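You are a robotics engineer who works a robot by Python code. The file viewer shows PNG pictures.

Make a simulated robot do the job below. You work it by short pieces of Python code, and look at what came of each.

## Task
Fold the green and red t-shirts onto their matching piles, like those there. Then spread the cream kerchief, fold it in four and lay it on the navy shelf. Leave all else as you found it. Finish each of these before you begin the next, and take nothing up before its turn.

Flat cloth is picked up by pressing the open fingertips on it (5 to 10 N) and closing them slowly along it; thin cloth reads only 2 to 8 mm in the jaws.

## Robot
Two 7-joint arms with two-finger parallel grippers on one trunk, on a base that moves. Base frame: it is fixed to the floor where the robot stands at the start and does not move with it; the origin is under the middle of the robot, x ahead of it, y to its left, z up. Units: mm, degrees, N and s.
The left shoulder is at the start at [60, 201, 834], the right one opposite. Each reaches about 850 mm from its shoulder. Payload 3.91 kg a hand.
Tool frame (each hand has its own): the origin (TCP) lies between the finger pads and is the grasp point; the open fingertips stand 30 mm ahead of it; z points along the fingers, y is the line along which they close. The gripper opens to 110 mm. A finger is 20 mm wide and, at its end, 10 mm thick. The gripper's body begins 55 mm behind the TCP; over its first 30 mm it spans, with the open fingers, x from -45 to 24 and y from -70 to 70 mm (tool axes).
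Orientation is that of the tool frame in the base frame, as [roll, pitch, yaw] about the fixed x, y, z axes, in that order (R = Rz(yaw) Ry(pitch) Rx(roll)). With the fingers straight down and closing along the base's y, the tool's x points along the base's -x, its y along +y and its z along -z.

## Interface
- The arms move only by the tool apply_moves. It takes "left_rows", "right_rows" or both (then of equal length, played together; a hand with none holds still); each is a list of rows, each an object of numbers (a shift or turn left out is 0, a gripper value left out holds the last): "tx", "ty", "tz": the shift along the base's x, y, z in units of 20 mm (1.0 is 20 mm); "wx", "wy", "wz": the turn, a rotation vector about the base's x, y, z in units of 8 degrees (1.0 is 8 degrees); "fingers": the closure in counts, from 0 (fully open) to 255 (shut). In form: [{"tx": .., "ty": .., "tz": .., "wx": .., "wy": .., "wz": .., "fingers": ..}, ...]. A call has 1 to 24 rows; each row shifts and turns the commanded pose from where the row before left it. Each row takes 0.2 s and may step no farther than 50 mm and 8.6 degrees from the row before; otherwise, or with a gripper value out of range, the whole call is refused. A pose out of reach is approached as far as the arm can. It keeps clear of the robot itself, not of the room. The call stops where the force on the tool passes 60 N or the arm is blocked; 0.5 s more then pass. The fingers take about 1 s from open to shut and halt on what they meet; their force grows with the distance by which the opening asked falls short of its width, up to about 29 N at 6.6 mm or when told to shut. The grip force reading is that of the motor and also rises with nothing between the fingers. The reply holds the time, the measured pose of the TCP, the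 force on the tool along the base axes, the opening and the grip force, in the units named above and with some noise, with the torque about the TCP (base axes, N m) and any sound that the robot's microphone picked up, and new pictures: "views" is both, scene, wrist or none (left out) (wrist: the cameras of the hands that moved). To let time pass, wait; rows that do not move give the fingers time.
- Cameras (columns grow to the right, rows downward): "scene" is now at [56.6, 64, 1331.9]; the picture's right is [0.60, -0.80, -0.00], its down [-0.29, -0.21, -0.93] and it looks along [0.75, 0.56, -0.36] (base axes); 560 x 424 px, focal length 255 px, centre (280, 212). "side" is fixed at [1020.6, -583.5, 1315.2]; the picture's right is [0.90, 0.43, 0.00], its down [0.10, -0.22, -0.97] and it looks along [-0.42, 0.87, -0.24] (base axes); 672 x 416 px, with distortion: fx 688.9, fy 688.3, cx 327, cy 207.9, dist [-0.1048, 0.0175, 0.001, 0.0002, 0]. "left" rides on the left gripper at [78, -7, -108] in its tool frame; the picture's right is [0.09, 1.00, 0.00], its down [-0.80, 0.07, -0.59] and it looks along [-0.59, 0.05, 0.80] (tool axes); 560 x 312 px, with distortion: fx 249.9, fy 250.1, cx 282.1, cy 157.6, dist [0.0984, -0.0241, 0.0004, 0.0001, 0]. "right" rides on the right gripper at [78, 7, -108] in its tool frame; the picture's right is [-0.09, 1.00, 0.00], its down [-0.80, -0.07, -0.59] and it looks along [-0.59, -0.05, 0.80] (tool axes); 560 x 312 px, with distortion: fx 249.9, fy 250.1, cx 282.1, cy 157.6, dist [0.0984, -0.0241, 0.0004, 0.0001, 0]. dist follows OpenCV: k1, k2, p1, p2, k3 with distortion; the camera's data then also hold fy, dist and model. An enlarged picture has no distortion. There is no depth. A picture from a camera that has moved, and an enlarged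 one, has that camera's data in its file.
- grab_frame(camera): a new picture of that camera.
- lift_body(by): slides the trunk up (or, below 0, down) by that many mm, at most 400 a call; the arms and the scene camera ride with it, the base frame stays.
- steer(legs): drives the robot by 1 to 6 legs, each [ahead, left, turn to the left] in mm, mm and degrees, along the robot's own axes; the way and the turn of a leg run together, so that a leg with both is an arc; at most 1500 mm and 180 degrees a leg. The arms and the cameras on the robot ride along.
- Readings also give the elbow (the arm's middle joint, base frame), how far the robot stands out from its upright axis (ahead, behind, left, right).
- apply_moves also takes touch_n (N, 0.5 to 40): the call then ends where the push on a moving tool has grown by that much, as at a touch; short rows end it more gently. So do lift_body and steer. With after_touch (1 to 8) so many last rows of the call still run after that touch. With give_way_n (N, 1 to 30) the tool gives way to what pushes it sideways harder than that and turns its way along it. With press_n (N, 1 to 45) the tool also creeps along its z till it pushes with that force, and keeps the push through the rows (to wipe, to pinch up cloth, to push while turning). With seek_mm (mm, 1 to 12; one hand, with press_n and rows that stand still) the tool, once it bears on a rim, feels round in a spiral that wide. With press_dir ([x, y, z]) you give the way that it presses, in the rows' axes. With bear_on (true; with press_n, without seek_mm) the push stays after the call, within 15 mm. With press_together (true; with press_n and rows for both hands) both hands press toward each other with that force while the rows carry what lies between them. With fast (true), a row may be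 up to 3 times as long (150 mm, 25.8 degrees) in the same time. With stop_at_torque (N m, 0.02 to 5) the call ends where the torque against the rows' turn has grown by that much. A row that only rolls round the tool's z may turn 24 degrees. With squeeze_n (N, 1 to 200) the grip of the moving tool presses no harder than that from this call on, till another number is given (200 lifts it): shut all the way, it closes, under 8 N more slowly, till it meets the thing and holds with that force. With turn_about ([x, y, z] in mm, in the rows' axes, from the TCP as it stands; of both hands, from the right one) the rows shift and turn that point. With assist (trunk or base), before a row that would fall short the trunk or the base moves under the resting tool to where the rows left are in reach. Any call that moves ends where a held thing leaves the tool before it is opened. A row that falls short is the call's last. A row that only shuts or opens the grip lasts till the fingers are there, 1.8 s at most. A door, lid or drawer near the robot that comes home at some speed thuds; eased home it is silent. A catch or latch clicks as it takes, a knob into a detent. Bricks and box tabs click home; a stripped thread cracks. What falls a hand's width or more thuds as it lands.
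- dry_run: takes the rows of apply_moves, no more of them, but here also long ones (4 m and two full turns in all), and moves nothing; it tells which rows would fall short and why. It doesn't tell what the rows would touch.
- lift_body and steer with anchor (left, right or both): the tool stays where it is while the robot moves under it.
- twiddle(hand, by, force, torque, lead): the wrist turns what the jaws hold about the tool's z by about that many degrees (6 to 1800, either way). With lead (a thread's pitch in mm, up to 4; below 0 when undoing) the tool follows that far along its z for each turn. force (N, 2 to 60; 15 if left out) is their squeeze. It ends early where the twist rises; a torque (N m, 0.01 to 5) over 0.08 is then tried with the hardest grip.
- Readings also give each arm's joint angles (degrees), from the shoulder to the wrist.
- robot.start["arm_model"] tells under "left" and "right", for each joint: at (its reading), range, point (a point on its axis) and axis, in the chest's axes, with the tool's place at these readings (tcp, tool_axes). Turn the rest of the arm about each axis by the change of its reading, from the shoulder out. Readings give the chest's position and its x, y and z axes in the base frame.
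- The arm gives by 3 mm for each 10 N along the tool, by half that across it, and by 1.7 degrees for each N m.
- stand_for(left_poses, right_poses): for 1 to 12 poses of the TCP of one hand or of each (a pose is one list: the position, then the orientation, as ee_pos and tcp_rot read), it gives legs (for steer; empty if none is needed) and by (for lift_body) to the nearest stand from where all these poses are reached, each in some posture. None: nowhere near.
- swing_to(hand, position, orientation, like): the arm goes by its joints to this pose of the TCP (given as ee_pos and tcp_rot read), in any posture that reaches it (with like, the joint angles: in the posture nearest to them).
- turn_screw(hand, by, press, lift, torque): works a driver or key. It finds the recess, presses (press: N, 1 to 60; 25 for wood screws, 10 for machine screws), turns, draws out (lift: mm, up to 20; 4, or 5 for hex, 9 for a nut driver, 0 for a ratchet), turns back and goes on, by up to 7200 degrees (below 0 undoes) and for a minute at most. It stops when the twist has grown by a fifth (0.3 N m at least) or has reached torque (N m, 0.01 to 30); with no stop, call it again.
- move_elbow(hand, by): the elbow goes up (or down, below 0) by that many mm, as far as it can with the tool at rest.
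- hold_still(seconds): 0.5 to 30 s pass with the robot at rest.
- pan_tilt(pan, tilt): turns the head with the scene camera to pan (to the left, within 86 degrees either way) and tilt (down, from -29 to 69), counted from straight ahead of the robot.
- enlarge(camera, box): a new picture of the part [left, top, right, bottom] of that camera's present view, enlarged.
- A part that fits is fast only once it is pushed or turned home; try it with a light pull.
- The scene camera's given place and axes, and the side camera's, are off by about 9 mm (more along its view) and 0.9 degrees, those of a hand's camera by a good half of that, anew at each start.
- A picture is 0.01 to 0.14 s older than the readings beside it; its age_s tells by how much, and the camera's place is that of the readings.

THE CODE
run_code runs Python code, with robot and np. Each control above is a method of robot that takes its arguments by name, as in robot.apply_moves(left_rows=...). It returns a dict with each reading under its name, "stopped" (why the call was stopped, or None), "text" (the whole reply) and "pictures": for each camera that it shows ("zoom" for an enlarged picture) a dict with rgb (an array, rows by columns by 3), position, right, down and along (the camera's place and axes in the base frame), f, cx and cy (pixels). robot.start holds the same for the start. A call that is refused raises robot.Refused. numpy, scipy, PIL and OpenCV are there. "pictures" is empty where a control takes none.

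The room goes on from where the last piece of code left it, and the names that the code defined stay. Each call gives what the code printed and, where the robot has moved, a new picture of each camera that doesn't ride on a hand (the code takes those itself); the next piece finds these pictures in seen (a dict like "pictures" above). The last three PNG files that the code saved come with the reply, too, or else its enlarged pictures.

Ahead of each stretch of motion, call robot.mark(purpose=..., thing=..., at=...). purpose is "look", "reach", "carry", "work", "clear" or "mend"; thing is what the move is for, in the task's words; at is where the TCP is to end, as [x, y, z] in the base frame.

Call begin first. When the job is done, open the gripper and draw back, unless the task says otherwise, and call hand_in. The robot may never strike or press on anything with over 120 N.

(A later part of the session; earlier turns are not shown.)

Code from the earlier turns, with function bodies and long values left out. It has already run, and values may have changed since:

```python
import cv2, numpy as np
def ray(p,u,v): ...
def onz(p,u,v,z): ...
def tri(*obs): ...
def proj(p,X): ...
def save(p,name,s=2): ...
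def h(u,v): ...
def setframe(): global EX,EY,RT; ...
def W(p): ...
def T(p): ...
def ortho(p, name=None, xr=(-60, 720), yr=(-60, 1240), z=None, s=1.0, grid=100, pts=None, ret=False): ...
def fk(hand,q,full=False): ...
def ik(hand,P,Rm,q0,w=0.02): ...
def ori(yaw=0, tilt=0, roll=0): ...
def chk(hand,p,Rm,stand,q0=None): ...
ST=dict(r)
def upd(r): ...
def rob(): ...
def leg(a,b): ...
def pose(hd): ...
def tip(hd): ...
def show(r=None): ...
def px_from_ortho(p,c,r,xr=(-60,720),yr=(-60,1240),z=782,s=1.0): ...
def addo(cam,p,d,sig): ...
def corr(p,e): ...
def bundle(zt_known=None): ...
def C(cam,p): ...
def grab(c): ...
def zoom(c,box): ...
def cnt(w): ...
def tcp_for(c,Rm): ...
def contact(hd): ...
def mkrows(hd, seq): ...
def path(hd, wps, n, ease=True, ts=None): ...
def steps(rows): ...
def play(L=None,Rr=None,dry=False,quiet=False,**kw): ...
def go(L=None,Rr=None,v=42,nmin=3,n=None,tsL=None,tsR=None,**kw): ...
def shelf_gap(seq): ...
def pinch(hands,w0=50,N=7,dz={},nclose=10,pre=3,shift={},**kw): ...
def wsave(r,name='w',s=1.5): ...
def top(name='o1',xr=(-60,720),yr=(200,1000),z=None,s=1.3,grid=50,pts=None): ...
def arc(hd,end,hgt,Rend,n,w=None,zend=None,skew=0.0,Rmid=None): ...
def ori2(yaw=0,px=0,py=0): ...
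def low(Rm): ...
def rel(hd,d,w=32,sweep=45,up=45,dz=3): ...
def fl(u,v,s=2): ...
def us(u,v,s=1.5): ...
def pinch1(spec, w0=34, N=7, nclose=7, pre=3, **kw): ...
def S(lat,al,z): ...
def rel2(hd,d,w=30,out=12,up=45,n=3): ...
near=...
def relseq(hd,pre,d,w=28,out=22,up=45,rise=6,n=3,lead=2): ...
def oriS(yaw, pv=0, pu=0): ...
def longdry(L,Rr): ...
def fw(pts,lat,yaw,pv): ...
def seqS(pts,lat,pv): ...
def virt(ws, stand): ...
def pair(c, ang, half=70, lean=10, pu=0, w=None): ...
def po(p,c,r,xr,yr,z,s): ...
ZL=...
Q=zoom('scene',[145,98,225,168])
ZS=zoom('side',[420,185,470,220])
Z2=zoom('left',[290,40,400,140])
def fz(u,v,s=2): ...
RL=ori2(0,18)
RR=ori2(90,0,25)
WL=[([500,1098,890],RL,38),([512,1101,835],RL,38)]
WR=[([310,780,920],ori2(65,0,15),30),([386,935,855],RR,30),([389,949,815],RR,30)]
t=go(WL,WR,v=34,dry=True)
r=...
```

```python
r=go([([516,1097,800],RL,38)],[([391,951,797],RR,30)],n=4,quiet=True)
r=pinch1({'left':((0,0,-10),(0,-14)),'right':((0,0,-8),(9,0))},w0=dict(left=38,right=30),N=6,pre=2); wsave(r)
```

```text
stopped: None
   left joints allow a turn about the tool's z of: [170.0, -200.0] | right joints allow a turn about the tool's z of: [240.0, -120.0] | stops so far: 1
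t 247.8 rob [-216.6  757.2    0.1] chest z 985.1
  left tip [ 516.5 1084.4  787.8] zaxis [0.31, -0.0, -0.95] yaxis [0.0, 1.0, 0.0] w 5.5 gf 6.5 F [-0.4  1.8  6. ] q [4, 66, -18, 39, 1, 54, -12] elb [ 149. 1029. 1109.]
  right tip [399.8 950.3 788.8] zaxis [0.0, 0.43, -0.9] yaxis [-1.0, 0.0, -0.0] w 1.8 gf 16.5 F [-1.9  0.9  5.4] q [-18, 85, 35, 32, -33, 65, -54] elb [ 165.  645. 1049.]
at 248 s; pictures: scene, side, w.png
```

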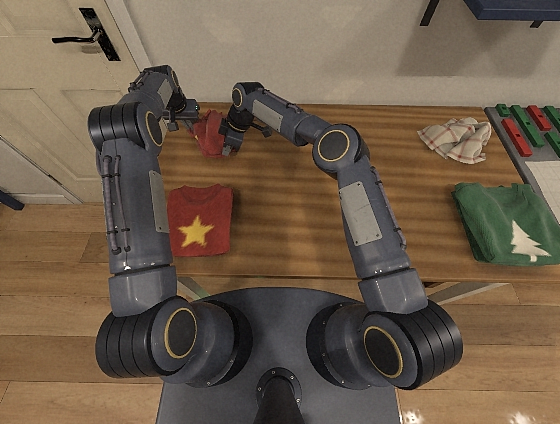

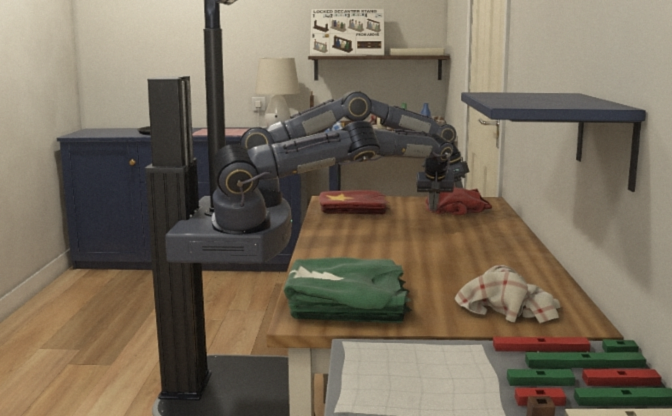

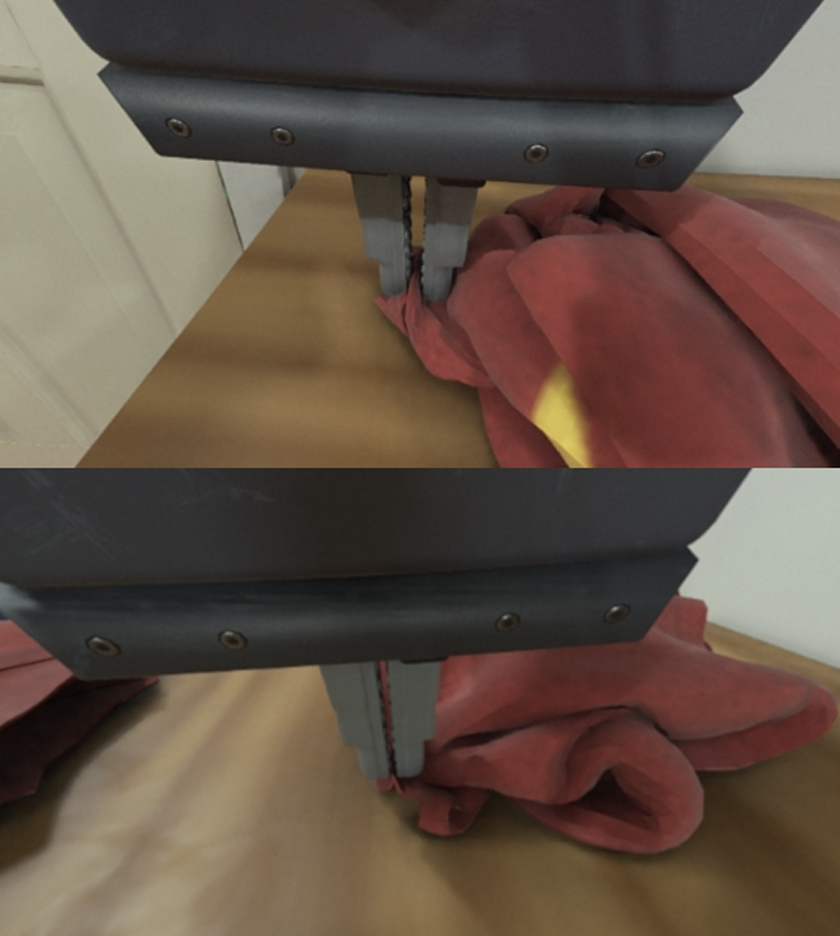

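```python
robot.mark(purpose='work', thing='red t-shirt, lift and spread it', at=W([507,1084,1016]).tolist())
r=upd(robot.lift_body(by=200)); show(r)
PL,PR=grab('left'),grab('right'); save(np.vstack([PL['rgb'][::-1,::-1],PR['rgb'][::-1,::-1]]),'w',1.5); save(zoom('side',[370,110,530,230]),'z',1.5)
```

```text
stopped: None
   right hand out of reach, approached as far as the arm can: row 1 | stops so far: 1
t 250.4 rob [-216.5  757.1    0.1] chest z 1145.6
  left tip [ 516.2 1083.5  944.6] zaxis [0.31, -0.0, -0.95] yaxis [0.0, 1.0, -0.0] w 4.9 gf 4.6 F [ 0.2  0.1 -0.8] q [4, 66, -18, 40, 1, 54, -12] elb [ 149. 1029. 1270.]
  right tip [400.1 951.3 947. ] zaxis [0.0, 0.43, -0.9] yaxis [-1.0, 0.0, -0.0] w 2.1 gf 16.4 F [-0.4  1.5  0.8] q [-18, 85, 35, 33, -33, 65, -54] elb [ 165.  646. 1209.]
at 251 s; pictures: scene, side, w.png, z.png
```

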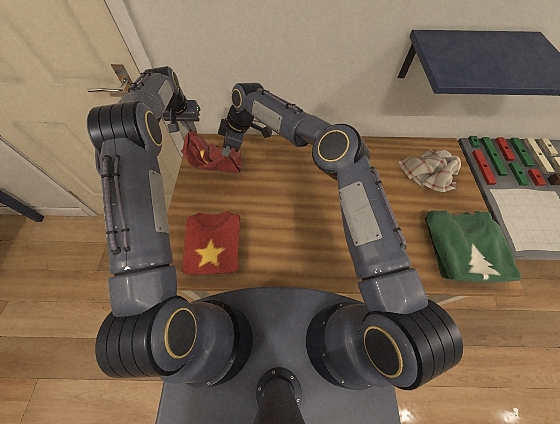

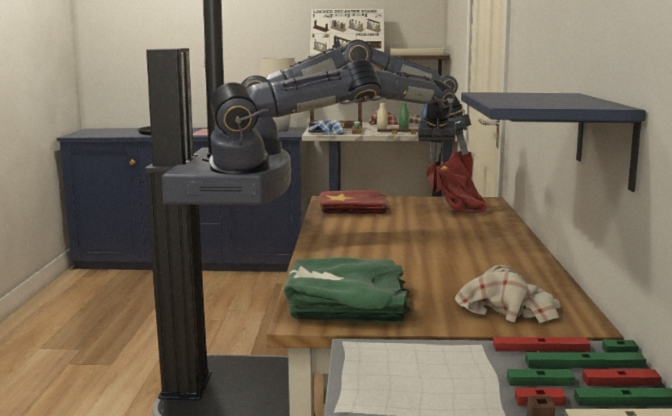

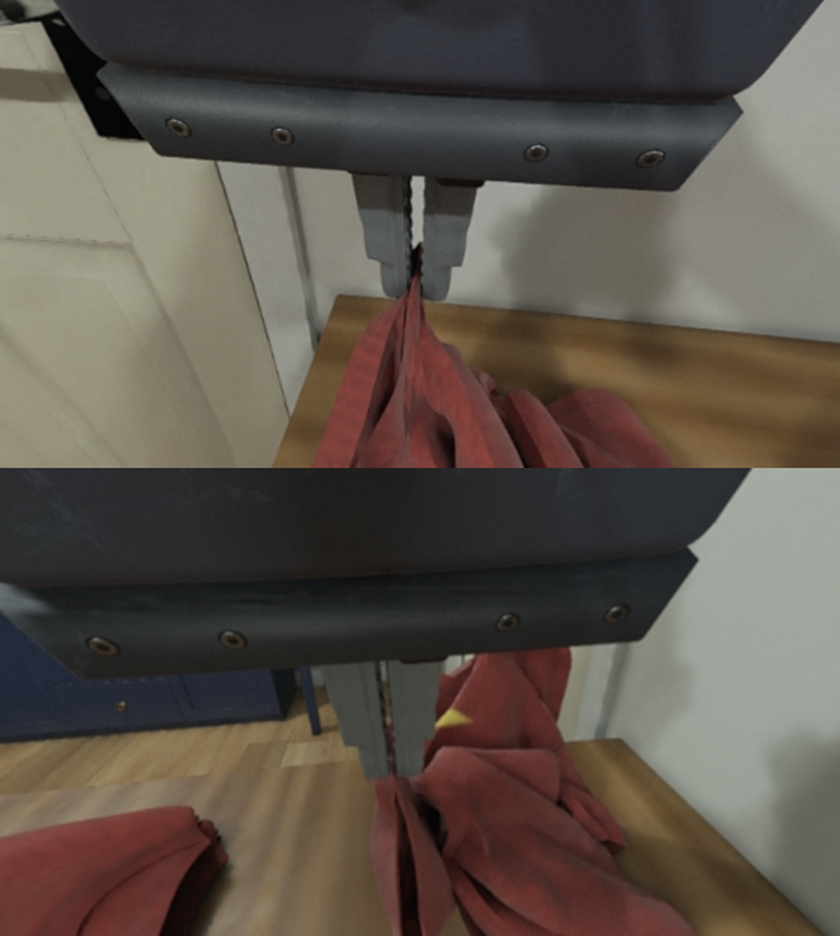

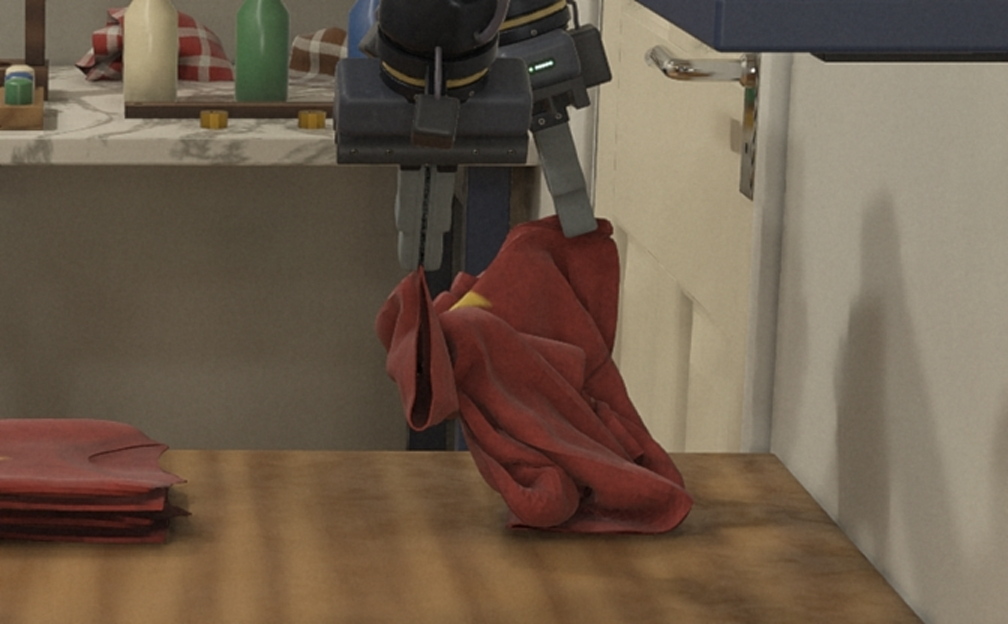

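```python
WL=[([480,1040,1110],ori2(0,25),None),([400,880,1235],ori2(0,32),None)]
WR=[([400,860,1110],ori2(80,12,25),None),([385,640,1235],ori2(70,28,20),None)]
t=go(WL,WR,v=22,dry=True)
if 'every row' in t:
    r=go(WL,WR,v=22,views='wrist'); wsave(r); save(zoom('side',[330,50,530,260]),'z',1.5); save(zoom('scene',[150,0,400,220]),'q',2)
```

```text
{'left_rows': [19.4, 0.8], 'right_rows': [21.8, 1.5]}
every row is in reach
stopped: None
   left joints allow a turn about the tool's z of: [200.0, -190.0] | right joints allow a turn about the tool's z of: [240.0, -130.0] | stops so far: 1
t 256.6 rob [-216.5  757.1    0.1] chest z 1145.5
  left tip [ 399.8  878.1 1235.9] zaxis [0.53, 0.0, -0.85] yaxis [-0.0, 1.0, 0.0] w 4.9 gf 5.2 F [ 0.2  0.2 -0.4] q [-40, 30, -27, 72, -16, 55, 19] elb [ -29.  961. 1458.]
  right tip [ 384.7  638.4 1235.4] zaxis [0.44, 0.34, -0.83] yaxis [-0.89, 0.32, -0.34] w 1.8 gf 16.3 F [-1.3  1.1 -1.4] q [12, 27, 37, 74, -26, 60, -52] elb [  -4.  427. 1418.]
at 258 s; pictures: scene, side, w.png, z.png, q.png
```

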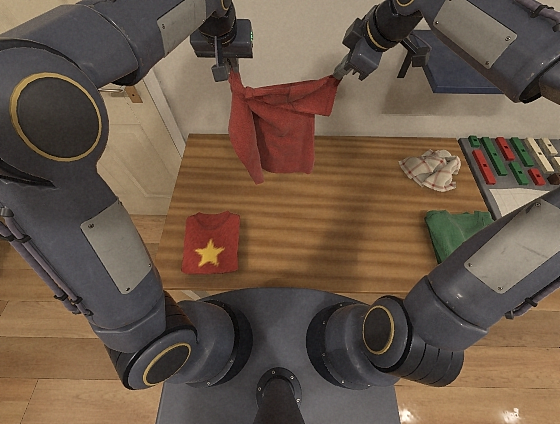

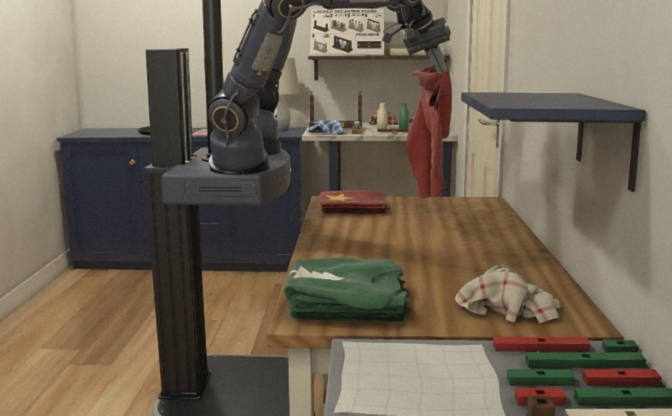

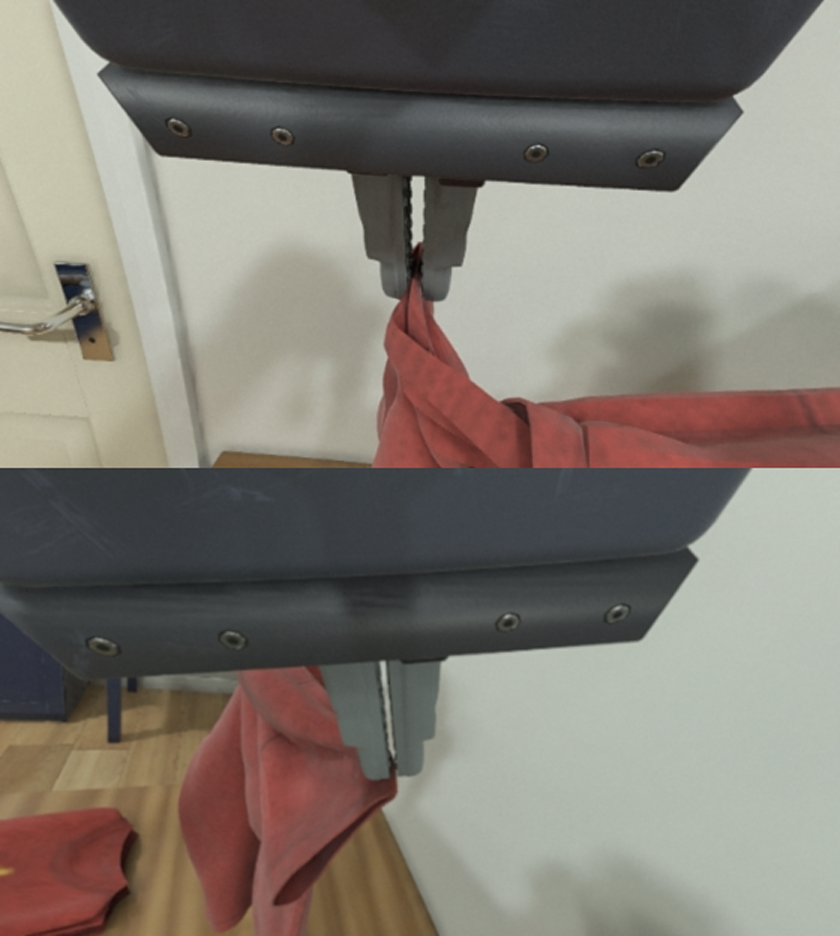

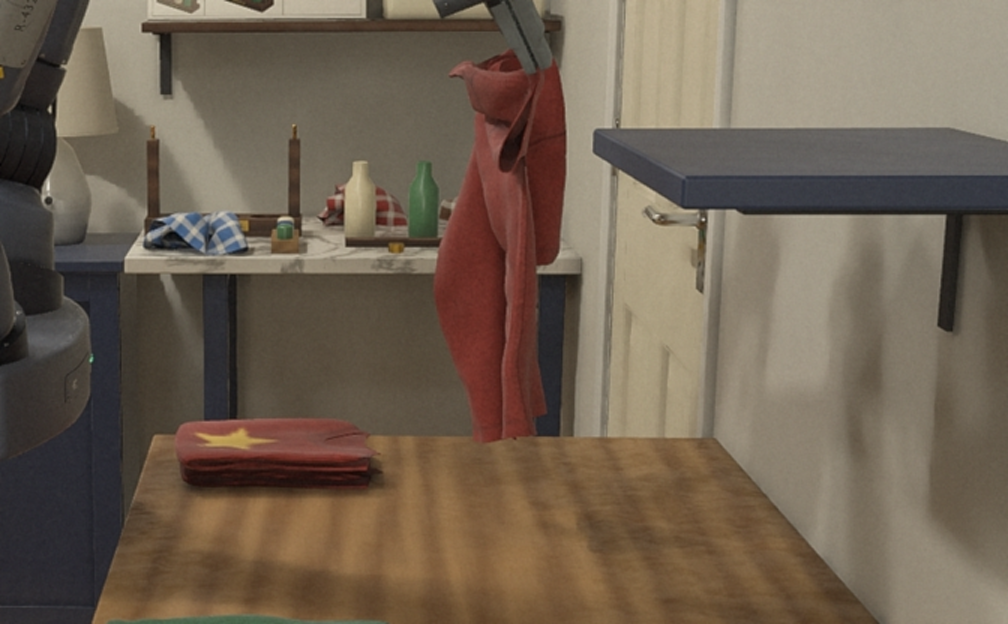

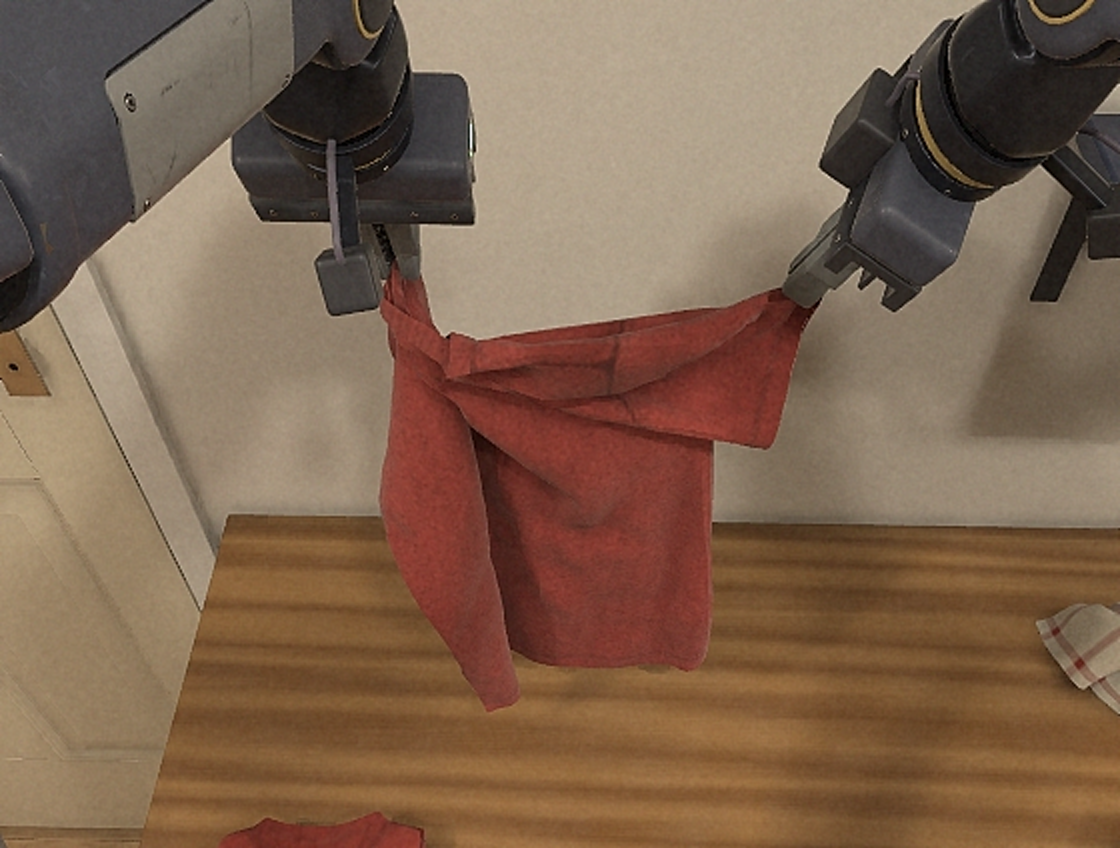

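```python
save(zoom('scene',[215,55,285,125]),'q',2); save(zoom('side',[400,55,470,145]),'z',1.5); z=zoom('left',[120,0,340,150]); save(z['rgb'][::-1,::-1],'z2',2)
```

```text
at 258 s; pictures: q.png, z.png, z2.png
```

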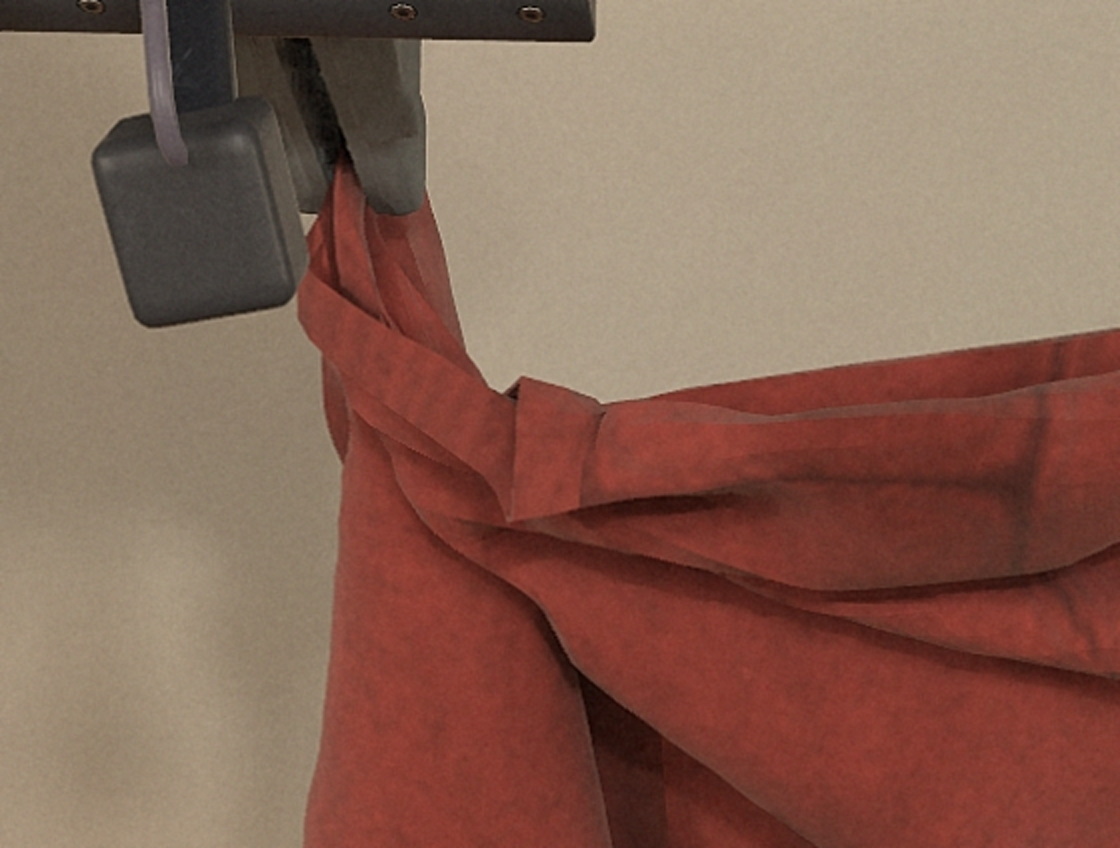

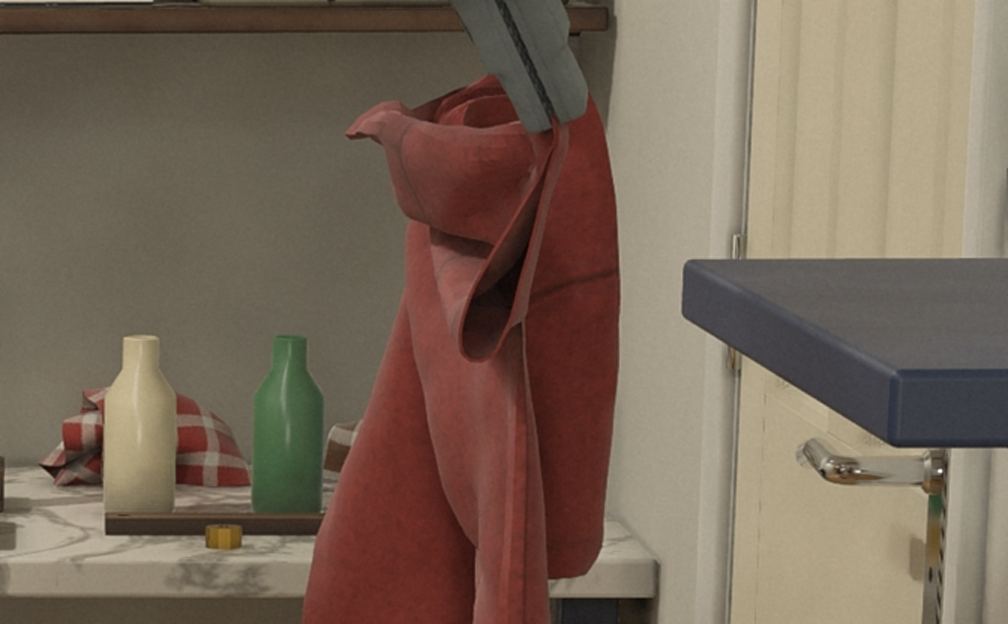

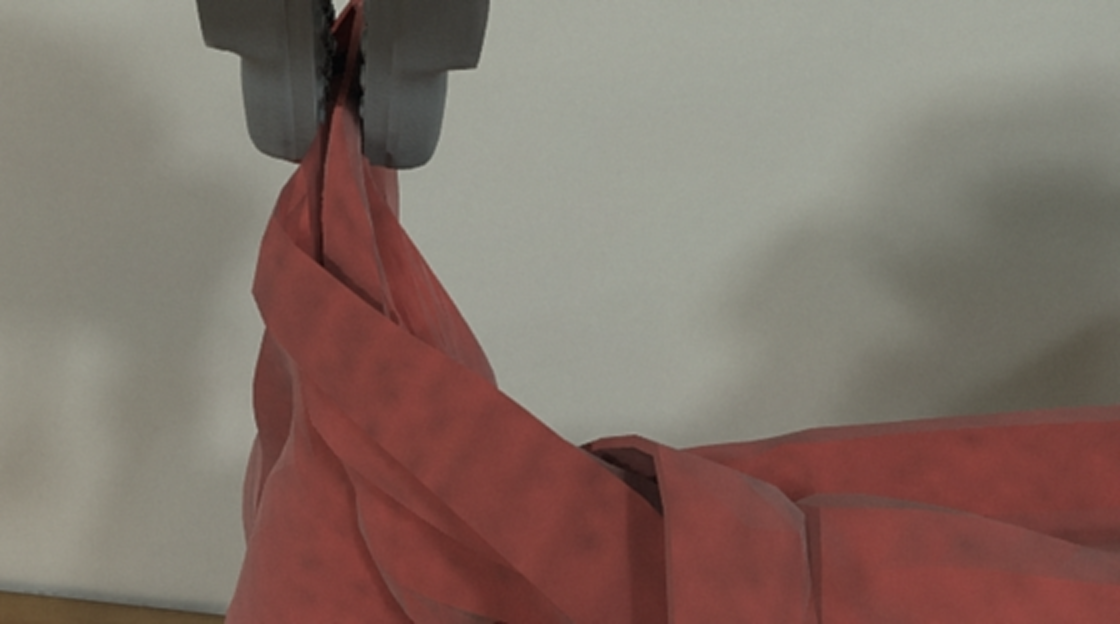

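```python
print(rob(), tip('left'), tip('right'))
ps=grab('side'); pc=grab('scene')
save(ps,'a.png',2); save(pc,'b.png',2)
```

```text
[-216.5  757.1    0.1] [ 399.8  878.1 1235.9] [ 384.7  638.4 1235.4]
at 258 s; pictures: a.png.png, b.png.png
```

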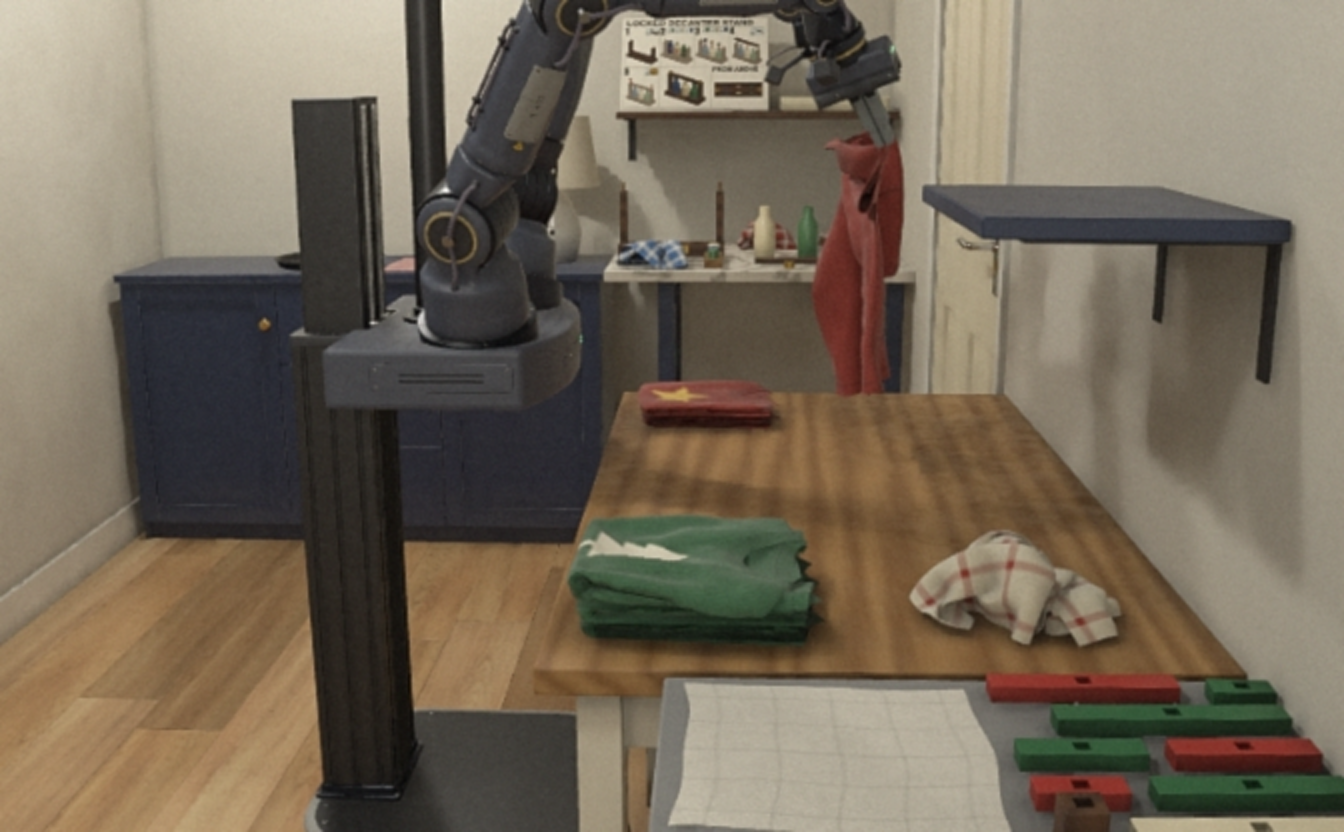

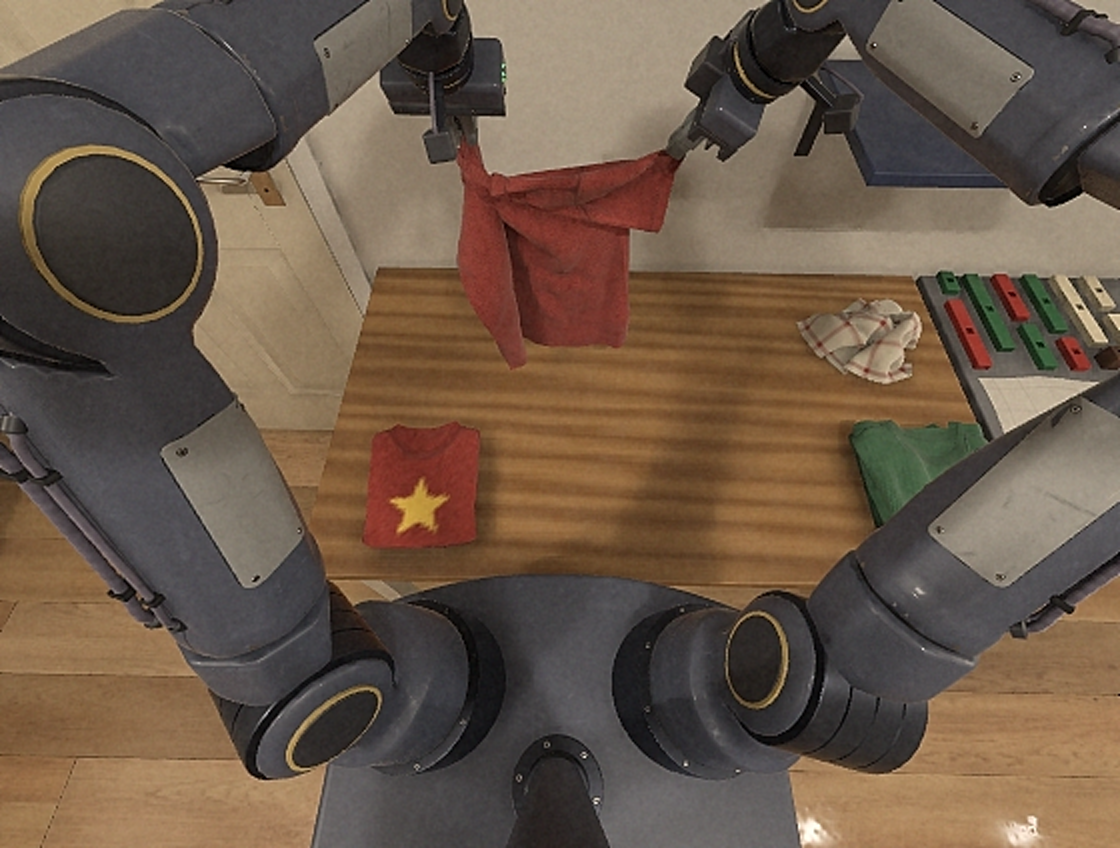

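```python
z1=zoom('scene',[200,50,360,200]); save(z1,'a',1.5)
z2=zoom('side',[370,50,490,210]); save(z2,'b',1.5)
pl=grab('left'); pr=grab('right')
im=np.vstack([pl['rgb'][::-1,::-1],pr['rgb'][::-1,::-1]])
save(im,'c',2)
print(z1['rgb'].shape,z2['rgb'].shape)
```

```text
(424, 560, 3) (416, 672, 3)
at 258 s; pictures: a.png, b.png, c.png
```

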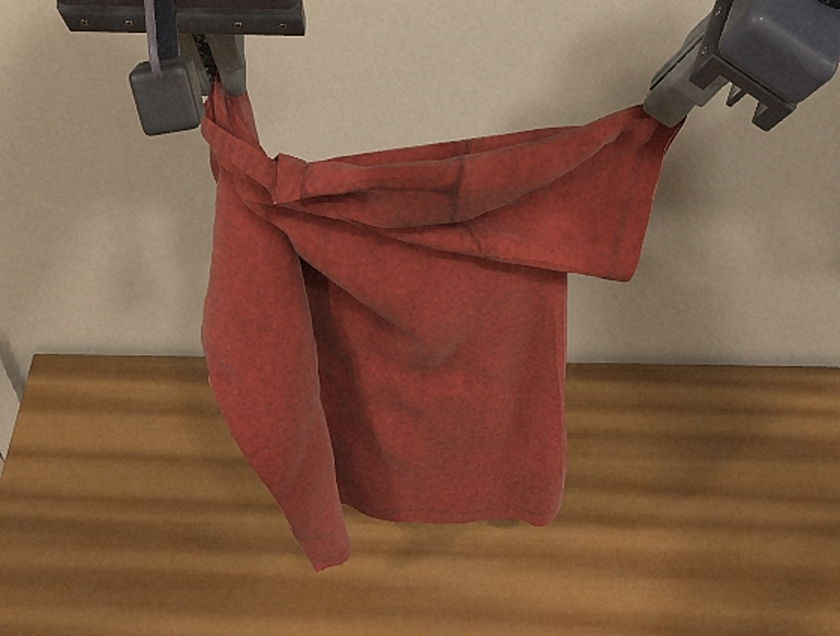

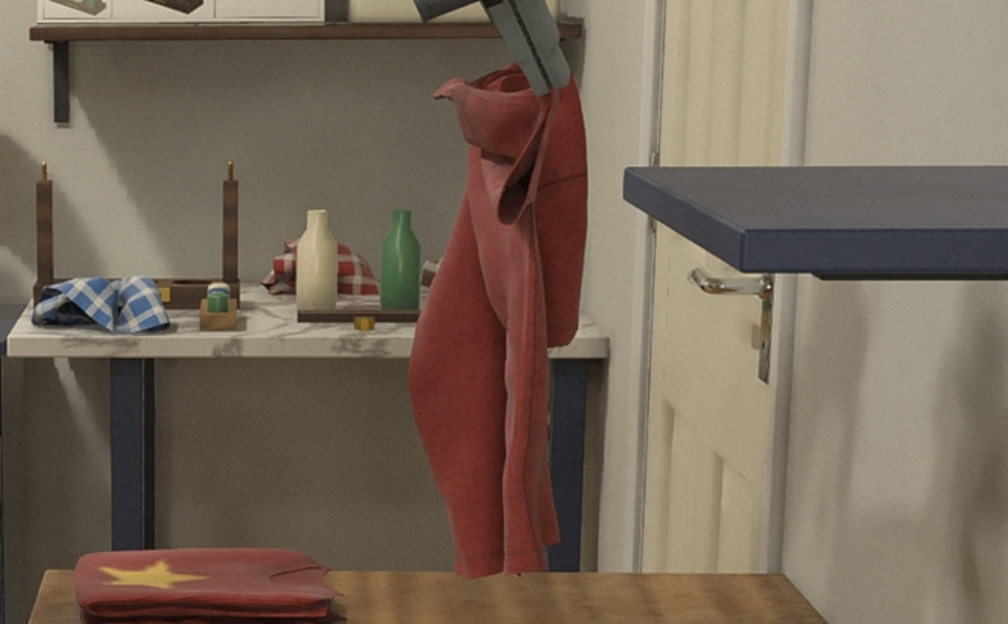

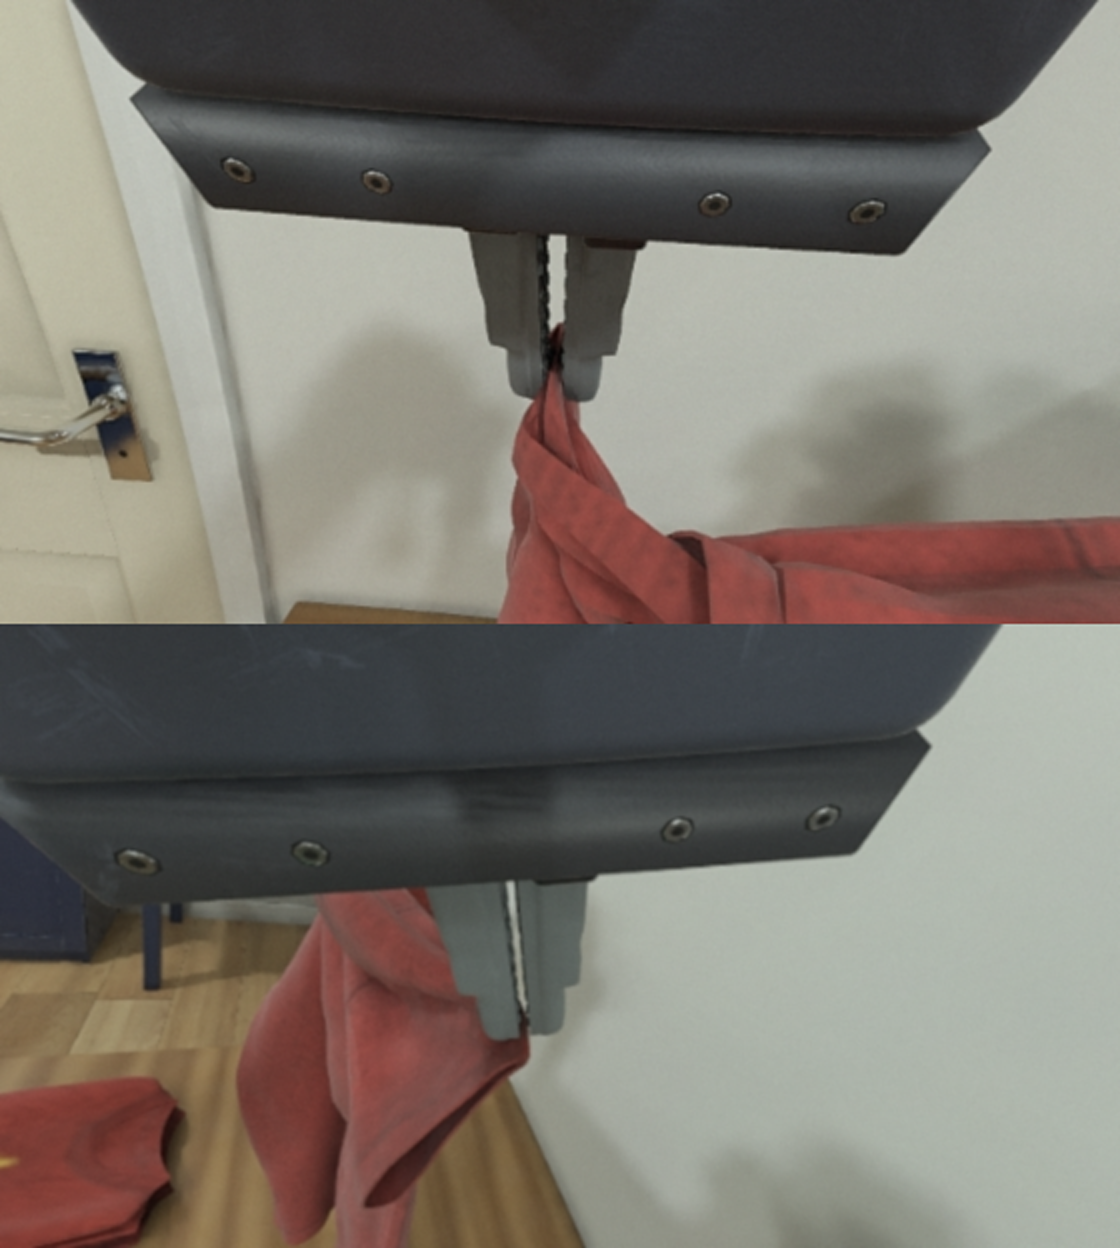

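```python
print('side cam',T(ps['position']),'scene cam',T(pc['position']))
def zz(u,v): return (u/1.5,v/1.5)
print(tri((z1,*zz(325,570)),(z2,*zz(470,578))))
print(tri((z1,*zz(545,525)),(z2,*zz(520,575))))
print(tri((z1,*zz(632,281)),(z2,*zz(508,222))))
print(tri((z1,*zz(278,155)),(z2,*zz(437,97))))
print(tri((z1,*zz(665,122)),(z2,*zz(552,92))))
print(ST.keys())
import dis
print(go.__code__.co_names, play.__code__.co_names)
print(pose('left'),pose('right'))
```

```text
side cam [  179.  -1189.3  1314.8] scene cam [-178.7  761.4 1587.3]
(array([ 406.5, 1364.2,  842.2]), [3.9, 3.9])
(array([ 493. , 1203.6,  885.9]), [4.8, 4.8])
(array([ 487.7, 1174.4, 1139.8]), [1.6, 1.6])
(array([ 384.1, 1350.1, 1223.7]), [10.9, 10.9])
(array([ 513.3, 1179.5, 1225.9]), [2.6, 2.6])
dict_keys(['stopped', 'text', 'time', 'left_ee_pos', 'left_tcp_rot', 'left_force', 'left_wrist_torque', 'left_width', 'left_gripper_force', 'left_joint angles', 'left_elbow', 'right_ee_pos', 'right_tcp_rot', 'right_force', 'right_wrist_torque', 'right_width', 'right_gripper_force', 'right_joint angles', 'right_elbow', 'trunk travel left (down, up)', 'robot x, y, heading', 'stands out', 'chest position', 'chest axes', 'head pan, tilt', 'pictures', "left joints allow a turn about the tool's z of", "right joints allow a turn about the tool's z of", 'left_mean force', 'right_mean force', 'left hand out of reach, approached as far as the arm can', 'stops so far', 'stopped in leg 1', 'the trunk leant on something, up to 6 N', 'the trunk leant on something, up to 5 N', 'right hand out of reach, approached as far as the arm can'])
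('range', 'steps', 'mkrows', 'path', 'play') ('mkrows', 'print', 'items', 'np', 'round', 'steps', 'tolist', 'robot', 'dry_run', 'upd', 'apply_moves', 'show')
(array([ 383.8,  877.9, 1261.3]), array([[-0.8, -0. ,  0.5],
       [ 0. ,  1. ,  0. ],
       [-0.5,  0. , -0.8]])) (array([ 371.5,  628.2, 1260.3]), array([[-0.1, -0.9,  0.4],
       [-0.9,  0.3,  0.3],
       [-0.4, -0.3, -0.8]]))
at 258 s; pictures: none, as the robot has not moved
```

```python
for p in [(406.5,1364.2,842.2),(493.,1203.6,885.9),(487.7,1174.4,1139.8),(384.1,1350.1,1223.7),(513.3,1179.5,1225.9)]:
    print(T(np.array(p)))
print(ST['left_joint angles'],ST['right_joint angles'],ST['trunk travel left (down, up)'])
import io,contextlib
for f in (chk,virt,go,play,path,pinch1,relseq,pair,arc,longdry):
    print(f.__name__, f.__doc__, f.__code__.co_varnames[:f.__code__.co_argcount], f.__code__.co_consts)
```

```text
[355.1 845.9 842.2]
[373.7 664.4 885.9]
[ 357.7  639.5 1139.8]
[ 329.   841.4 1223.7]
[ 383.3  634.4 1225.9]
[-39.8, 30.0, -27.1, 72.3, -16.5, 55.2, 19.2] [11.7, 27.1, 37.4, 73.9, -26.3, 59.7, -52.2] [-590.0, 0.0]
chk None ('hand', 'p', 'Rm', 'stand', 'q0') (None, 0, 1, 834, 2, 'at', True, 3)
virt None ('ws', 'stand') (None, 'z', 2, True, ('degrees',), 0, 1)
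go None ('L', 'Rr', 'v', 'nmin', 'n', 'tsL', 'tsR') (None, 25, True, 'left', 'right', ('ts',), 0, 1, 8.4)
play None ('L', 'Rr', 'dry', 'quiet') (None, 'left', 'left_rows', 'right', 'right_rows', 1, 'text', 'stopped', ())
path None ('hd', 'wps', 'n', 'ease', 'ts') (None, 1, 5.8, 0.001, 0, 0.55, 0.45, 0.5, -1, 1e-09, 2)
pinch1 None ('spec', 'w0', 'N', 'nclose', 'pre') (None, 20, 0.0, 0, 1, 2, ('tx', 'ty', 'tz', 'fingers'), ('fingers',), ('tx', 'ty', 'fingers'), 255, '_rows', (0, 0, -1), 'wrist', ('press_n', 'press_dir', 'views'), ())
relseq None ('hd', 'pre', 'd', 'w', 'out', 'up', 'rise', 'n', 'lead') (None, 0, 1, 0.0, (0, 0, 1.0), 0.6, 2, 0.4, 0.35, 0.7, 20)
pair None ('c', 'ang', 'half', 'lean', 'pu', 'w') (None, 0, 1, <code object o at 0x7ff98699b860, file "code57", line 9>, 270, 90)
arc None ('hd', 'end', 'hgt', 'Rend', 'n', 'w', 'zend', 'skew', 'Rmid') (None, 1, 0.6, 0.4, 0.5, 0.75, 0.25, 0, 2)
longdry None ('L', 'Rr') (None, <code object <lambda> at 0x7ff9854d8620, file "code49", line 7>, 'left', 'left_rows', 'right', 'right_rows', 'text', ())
at 258 s; pictures: none, as the robot has not moved
```

```python
L=[((385,868,1236),ori2(0,30,4),None),((365,850,1236),ori2(0,28,8),None)]
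Rr=[((290,635,1220),ori2(60,22,22),None),((165,690,1195),ori2(45,12,25),None),((88,790,1175),ori2(30,5,28),None),((80,845,1168),ori2(25,3,30),None)]
try:
    t=go(L,Rr,n=16,dry=True); print(t)
except Exception as e:
    import traceback; traceback.print_exc()
sl=path('left',L,16); sr=path('right',Rr,16)
for a,b in zip(sl,sr):
    print(a[0].round(),b[0].round(),np.linalg.norm((a[0]+30*a[1][:,2])-(b[0]+30*b[1][:,2])).round(),a[2],b[2])
```

```text
{'left_rows': [3.8, 0.7], 'right_rows': [33.0, 5.1]}
every row is in reach
every row is in reach
[ 383.  877. 1261.] [ 356.  626. 1258.] 243.0 None None
[ 382.  876. 1261.] [ 336.  625. 1255.] 246.0 None None
[ 380.  875. 1262.] [ 314.  624. 1252.] 251.0 None None
[ 378.  873. 1262.] [ 290.  624. 1248.] 258.0 None None
[ 376.  872. 1262.] [ 263.  625. 1243.] 265.0 None None
[ 374.  870. 1262.] [ 234.  633. 1237.] 271.0 None None
[ 372.  868. 1262.] [ 205.  647. 1232.] 275.0 None None
[ 369.  865. 1262.] [ 177.  664. 1226.] 279.0 None None
[ 367.  863. 1262.] [ 153.  682. 1220.] 284.0 None None
[ 364.  860. 1262.] [ 131.  703. 1215.] 288.0 None None
[ 361.  857. 1262.] [ 110.  727. 1210.] 293.0 None None
[ 359.  855. 1262.] [  95.  751. 1206.] 296.0 None None
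[ 357.  852. 1262.] [  86.  774. 1202.] 297.0 None None
[ 354.  850. 1262.] [  82.  795. 1199.] 295.0 None None
[ 353.  848. 1262.] [  79.  814. 1196.] 294.0 None None
[ 351.  846. 1262.] [  79.  830. 1194.] 293.0 None None
at 258 s; pictures: scene, side
```

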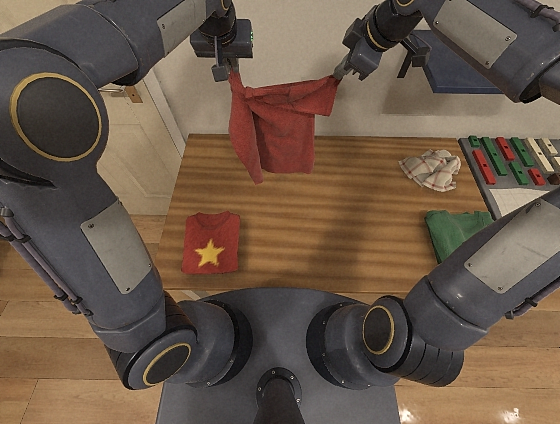

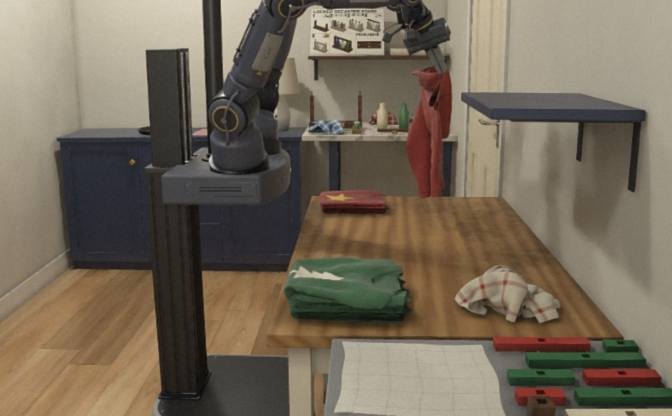

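```python
L=[((383,868,1236),ori2(0,30,4),None),((360,850,1236),ori2(0,28,8),None)]
Rr=[((295,638,1220),ori2(60,22,22),None),((175,700,1198),ori2(45,12,25),None),((100,792,1180),ori2(30,5,28),None),((90,845,1175),ori2(25,3,30),None)]
sl=path('left',L,16); sr=path('right',Rr,16)
print([int(np.linalg.norm((a[0]+30*a[1][:,2])-(b[0]+30*b[1][:,2]))) for a,b in zip(sl,sr)])
robot.mark(purpose='carry',thing='red t-shirt',at=W(np.array([90,845,1200.])).tolist())
r=go(L,Rr,n=16)
ps=grab('side'); pc=grab('scene')
z2=zoom('side',[270,40,470,220]); save(z2,'b',2)
save(pc,'a',2)
```

```text
[241, 243, 247, 252, 259, 261, 262, 262, 265, 269, 274, 278, 279, 278, 277, 276]
stopped: None
   left joints allow a turn about the tool's z of: [210.0, -170.0] | right joints allow a turn about the tool's z of: [150.0, -250.0] | stops so far: 1
t 261.4 rob [-216.5  757.1    0.1] chest z 1146.0
  left tip [ 360.5  850.3 1235.8] zaxis [0.46, 0.13, -0.88] yaxis [-0.06, 0.99, 0.12] w 4.7 gf 4.7 F [ 0.2  0.3 -0.3] q [-50, 32, -32, 73, -21, 64, 28] elb [ -41.  930. 1462.]
  right tip [  90.   845.6 1175.1] zaxis [0.05, 0.5, -0.86] yaxis [-0.44, 0.79, 0.43] w 1.8 gf 16.3 F [-0.6  1.4  1. ] q [-6, 17, 47, 111, -10, 48, 31] elb [ -59.  457. 1454.]
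at 262 s; pictures: scene, side, b.png, a.png
```

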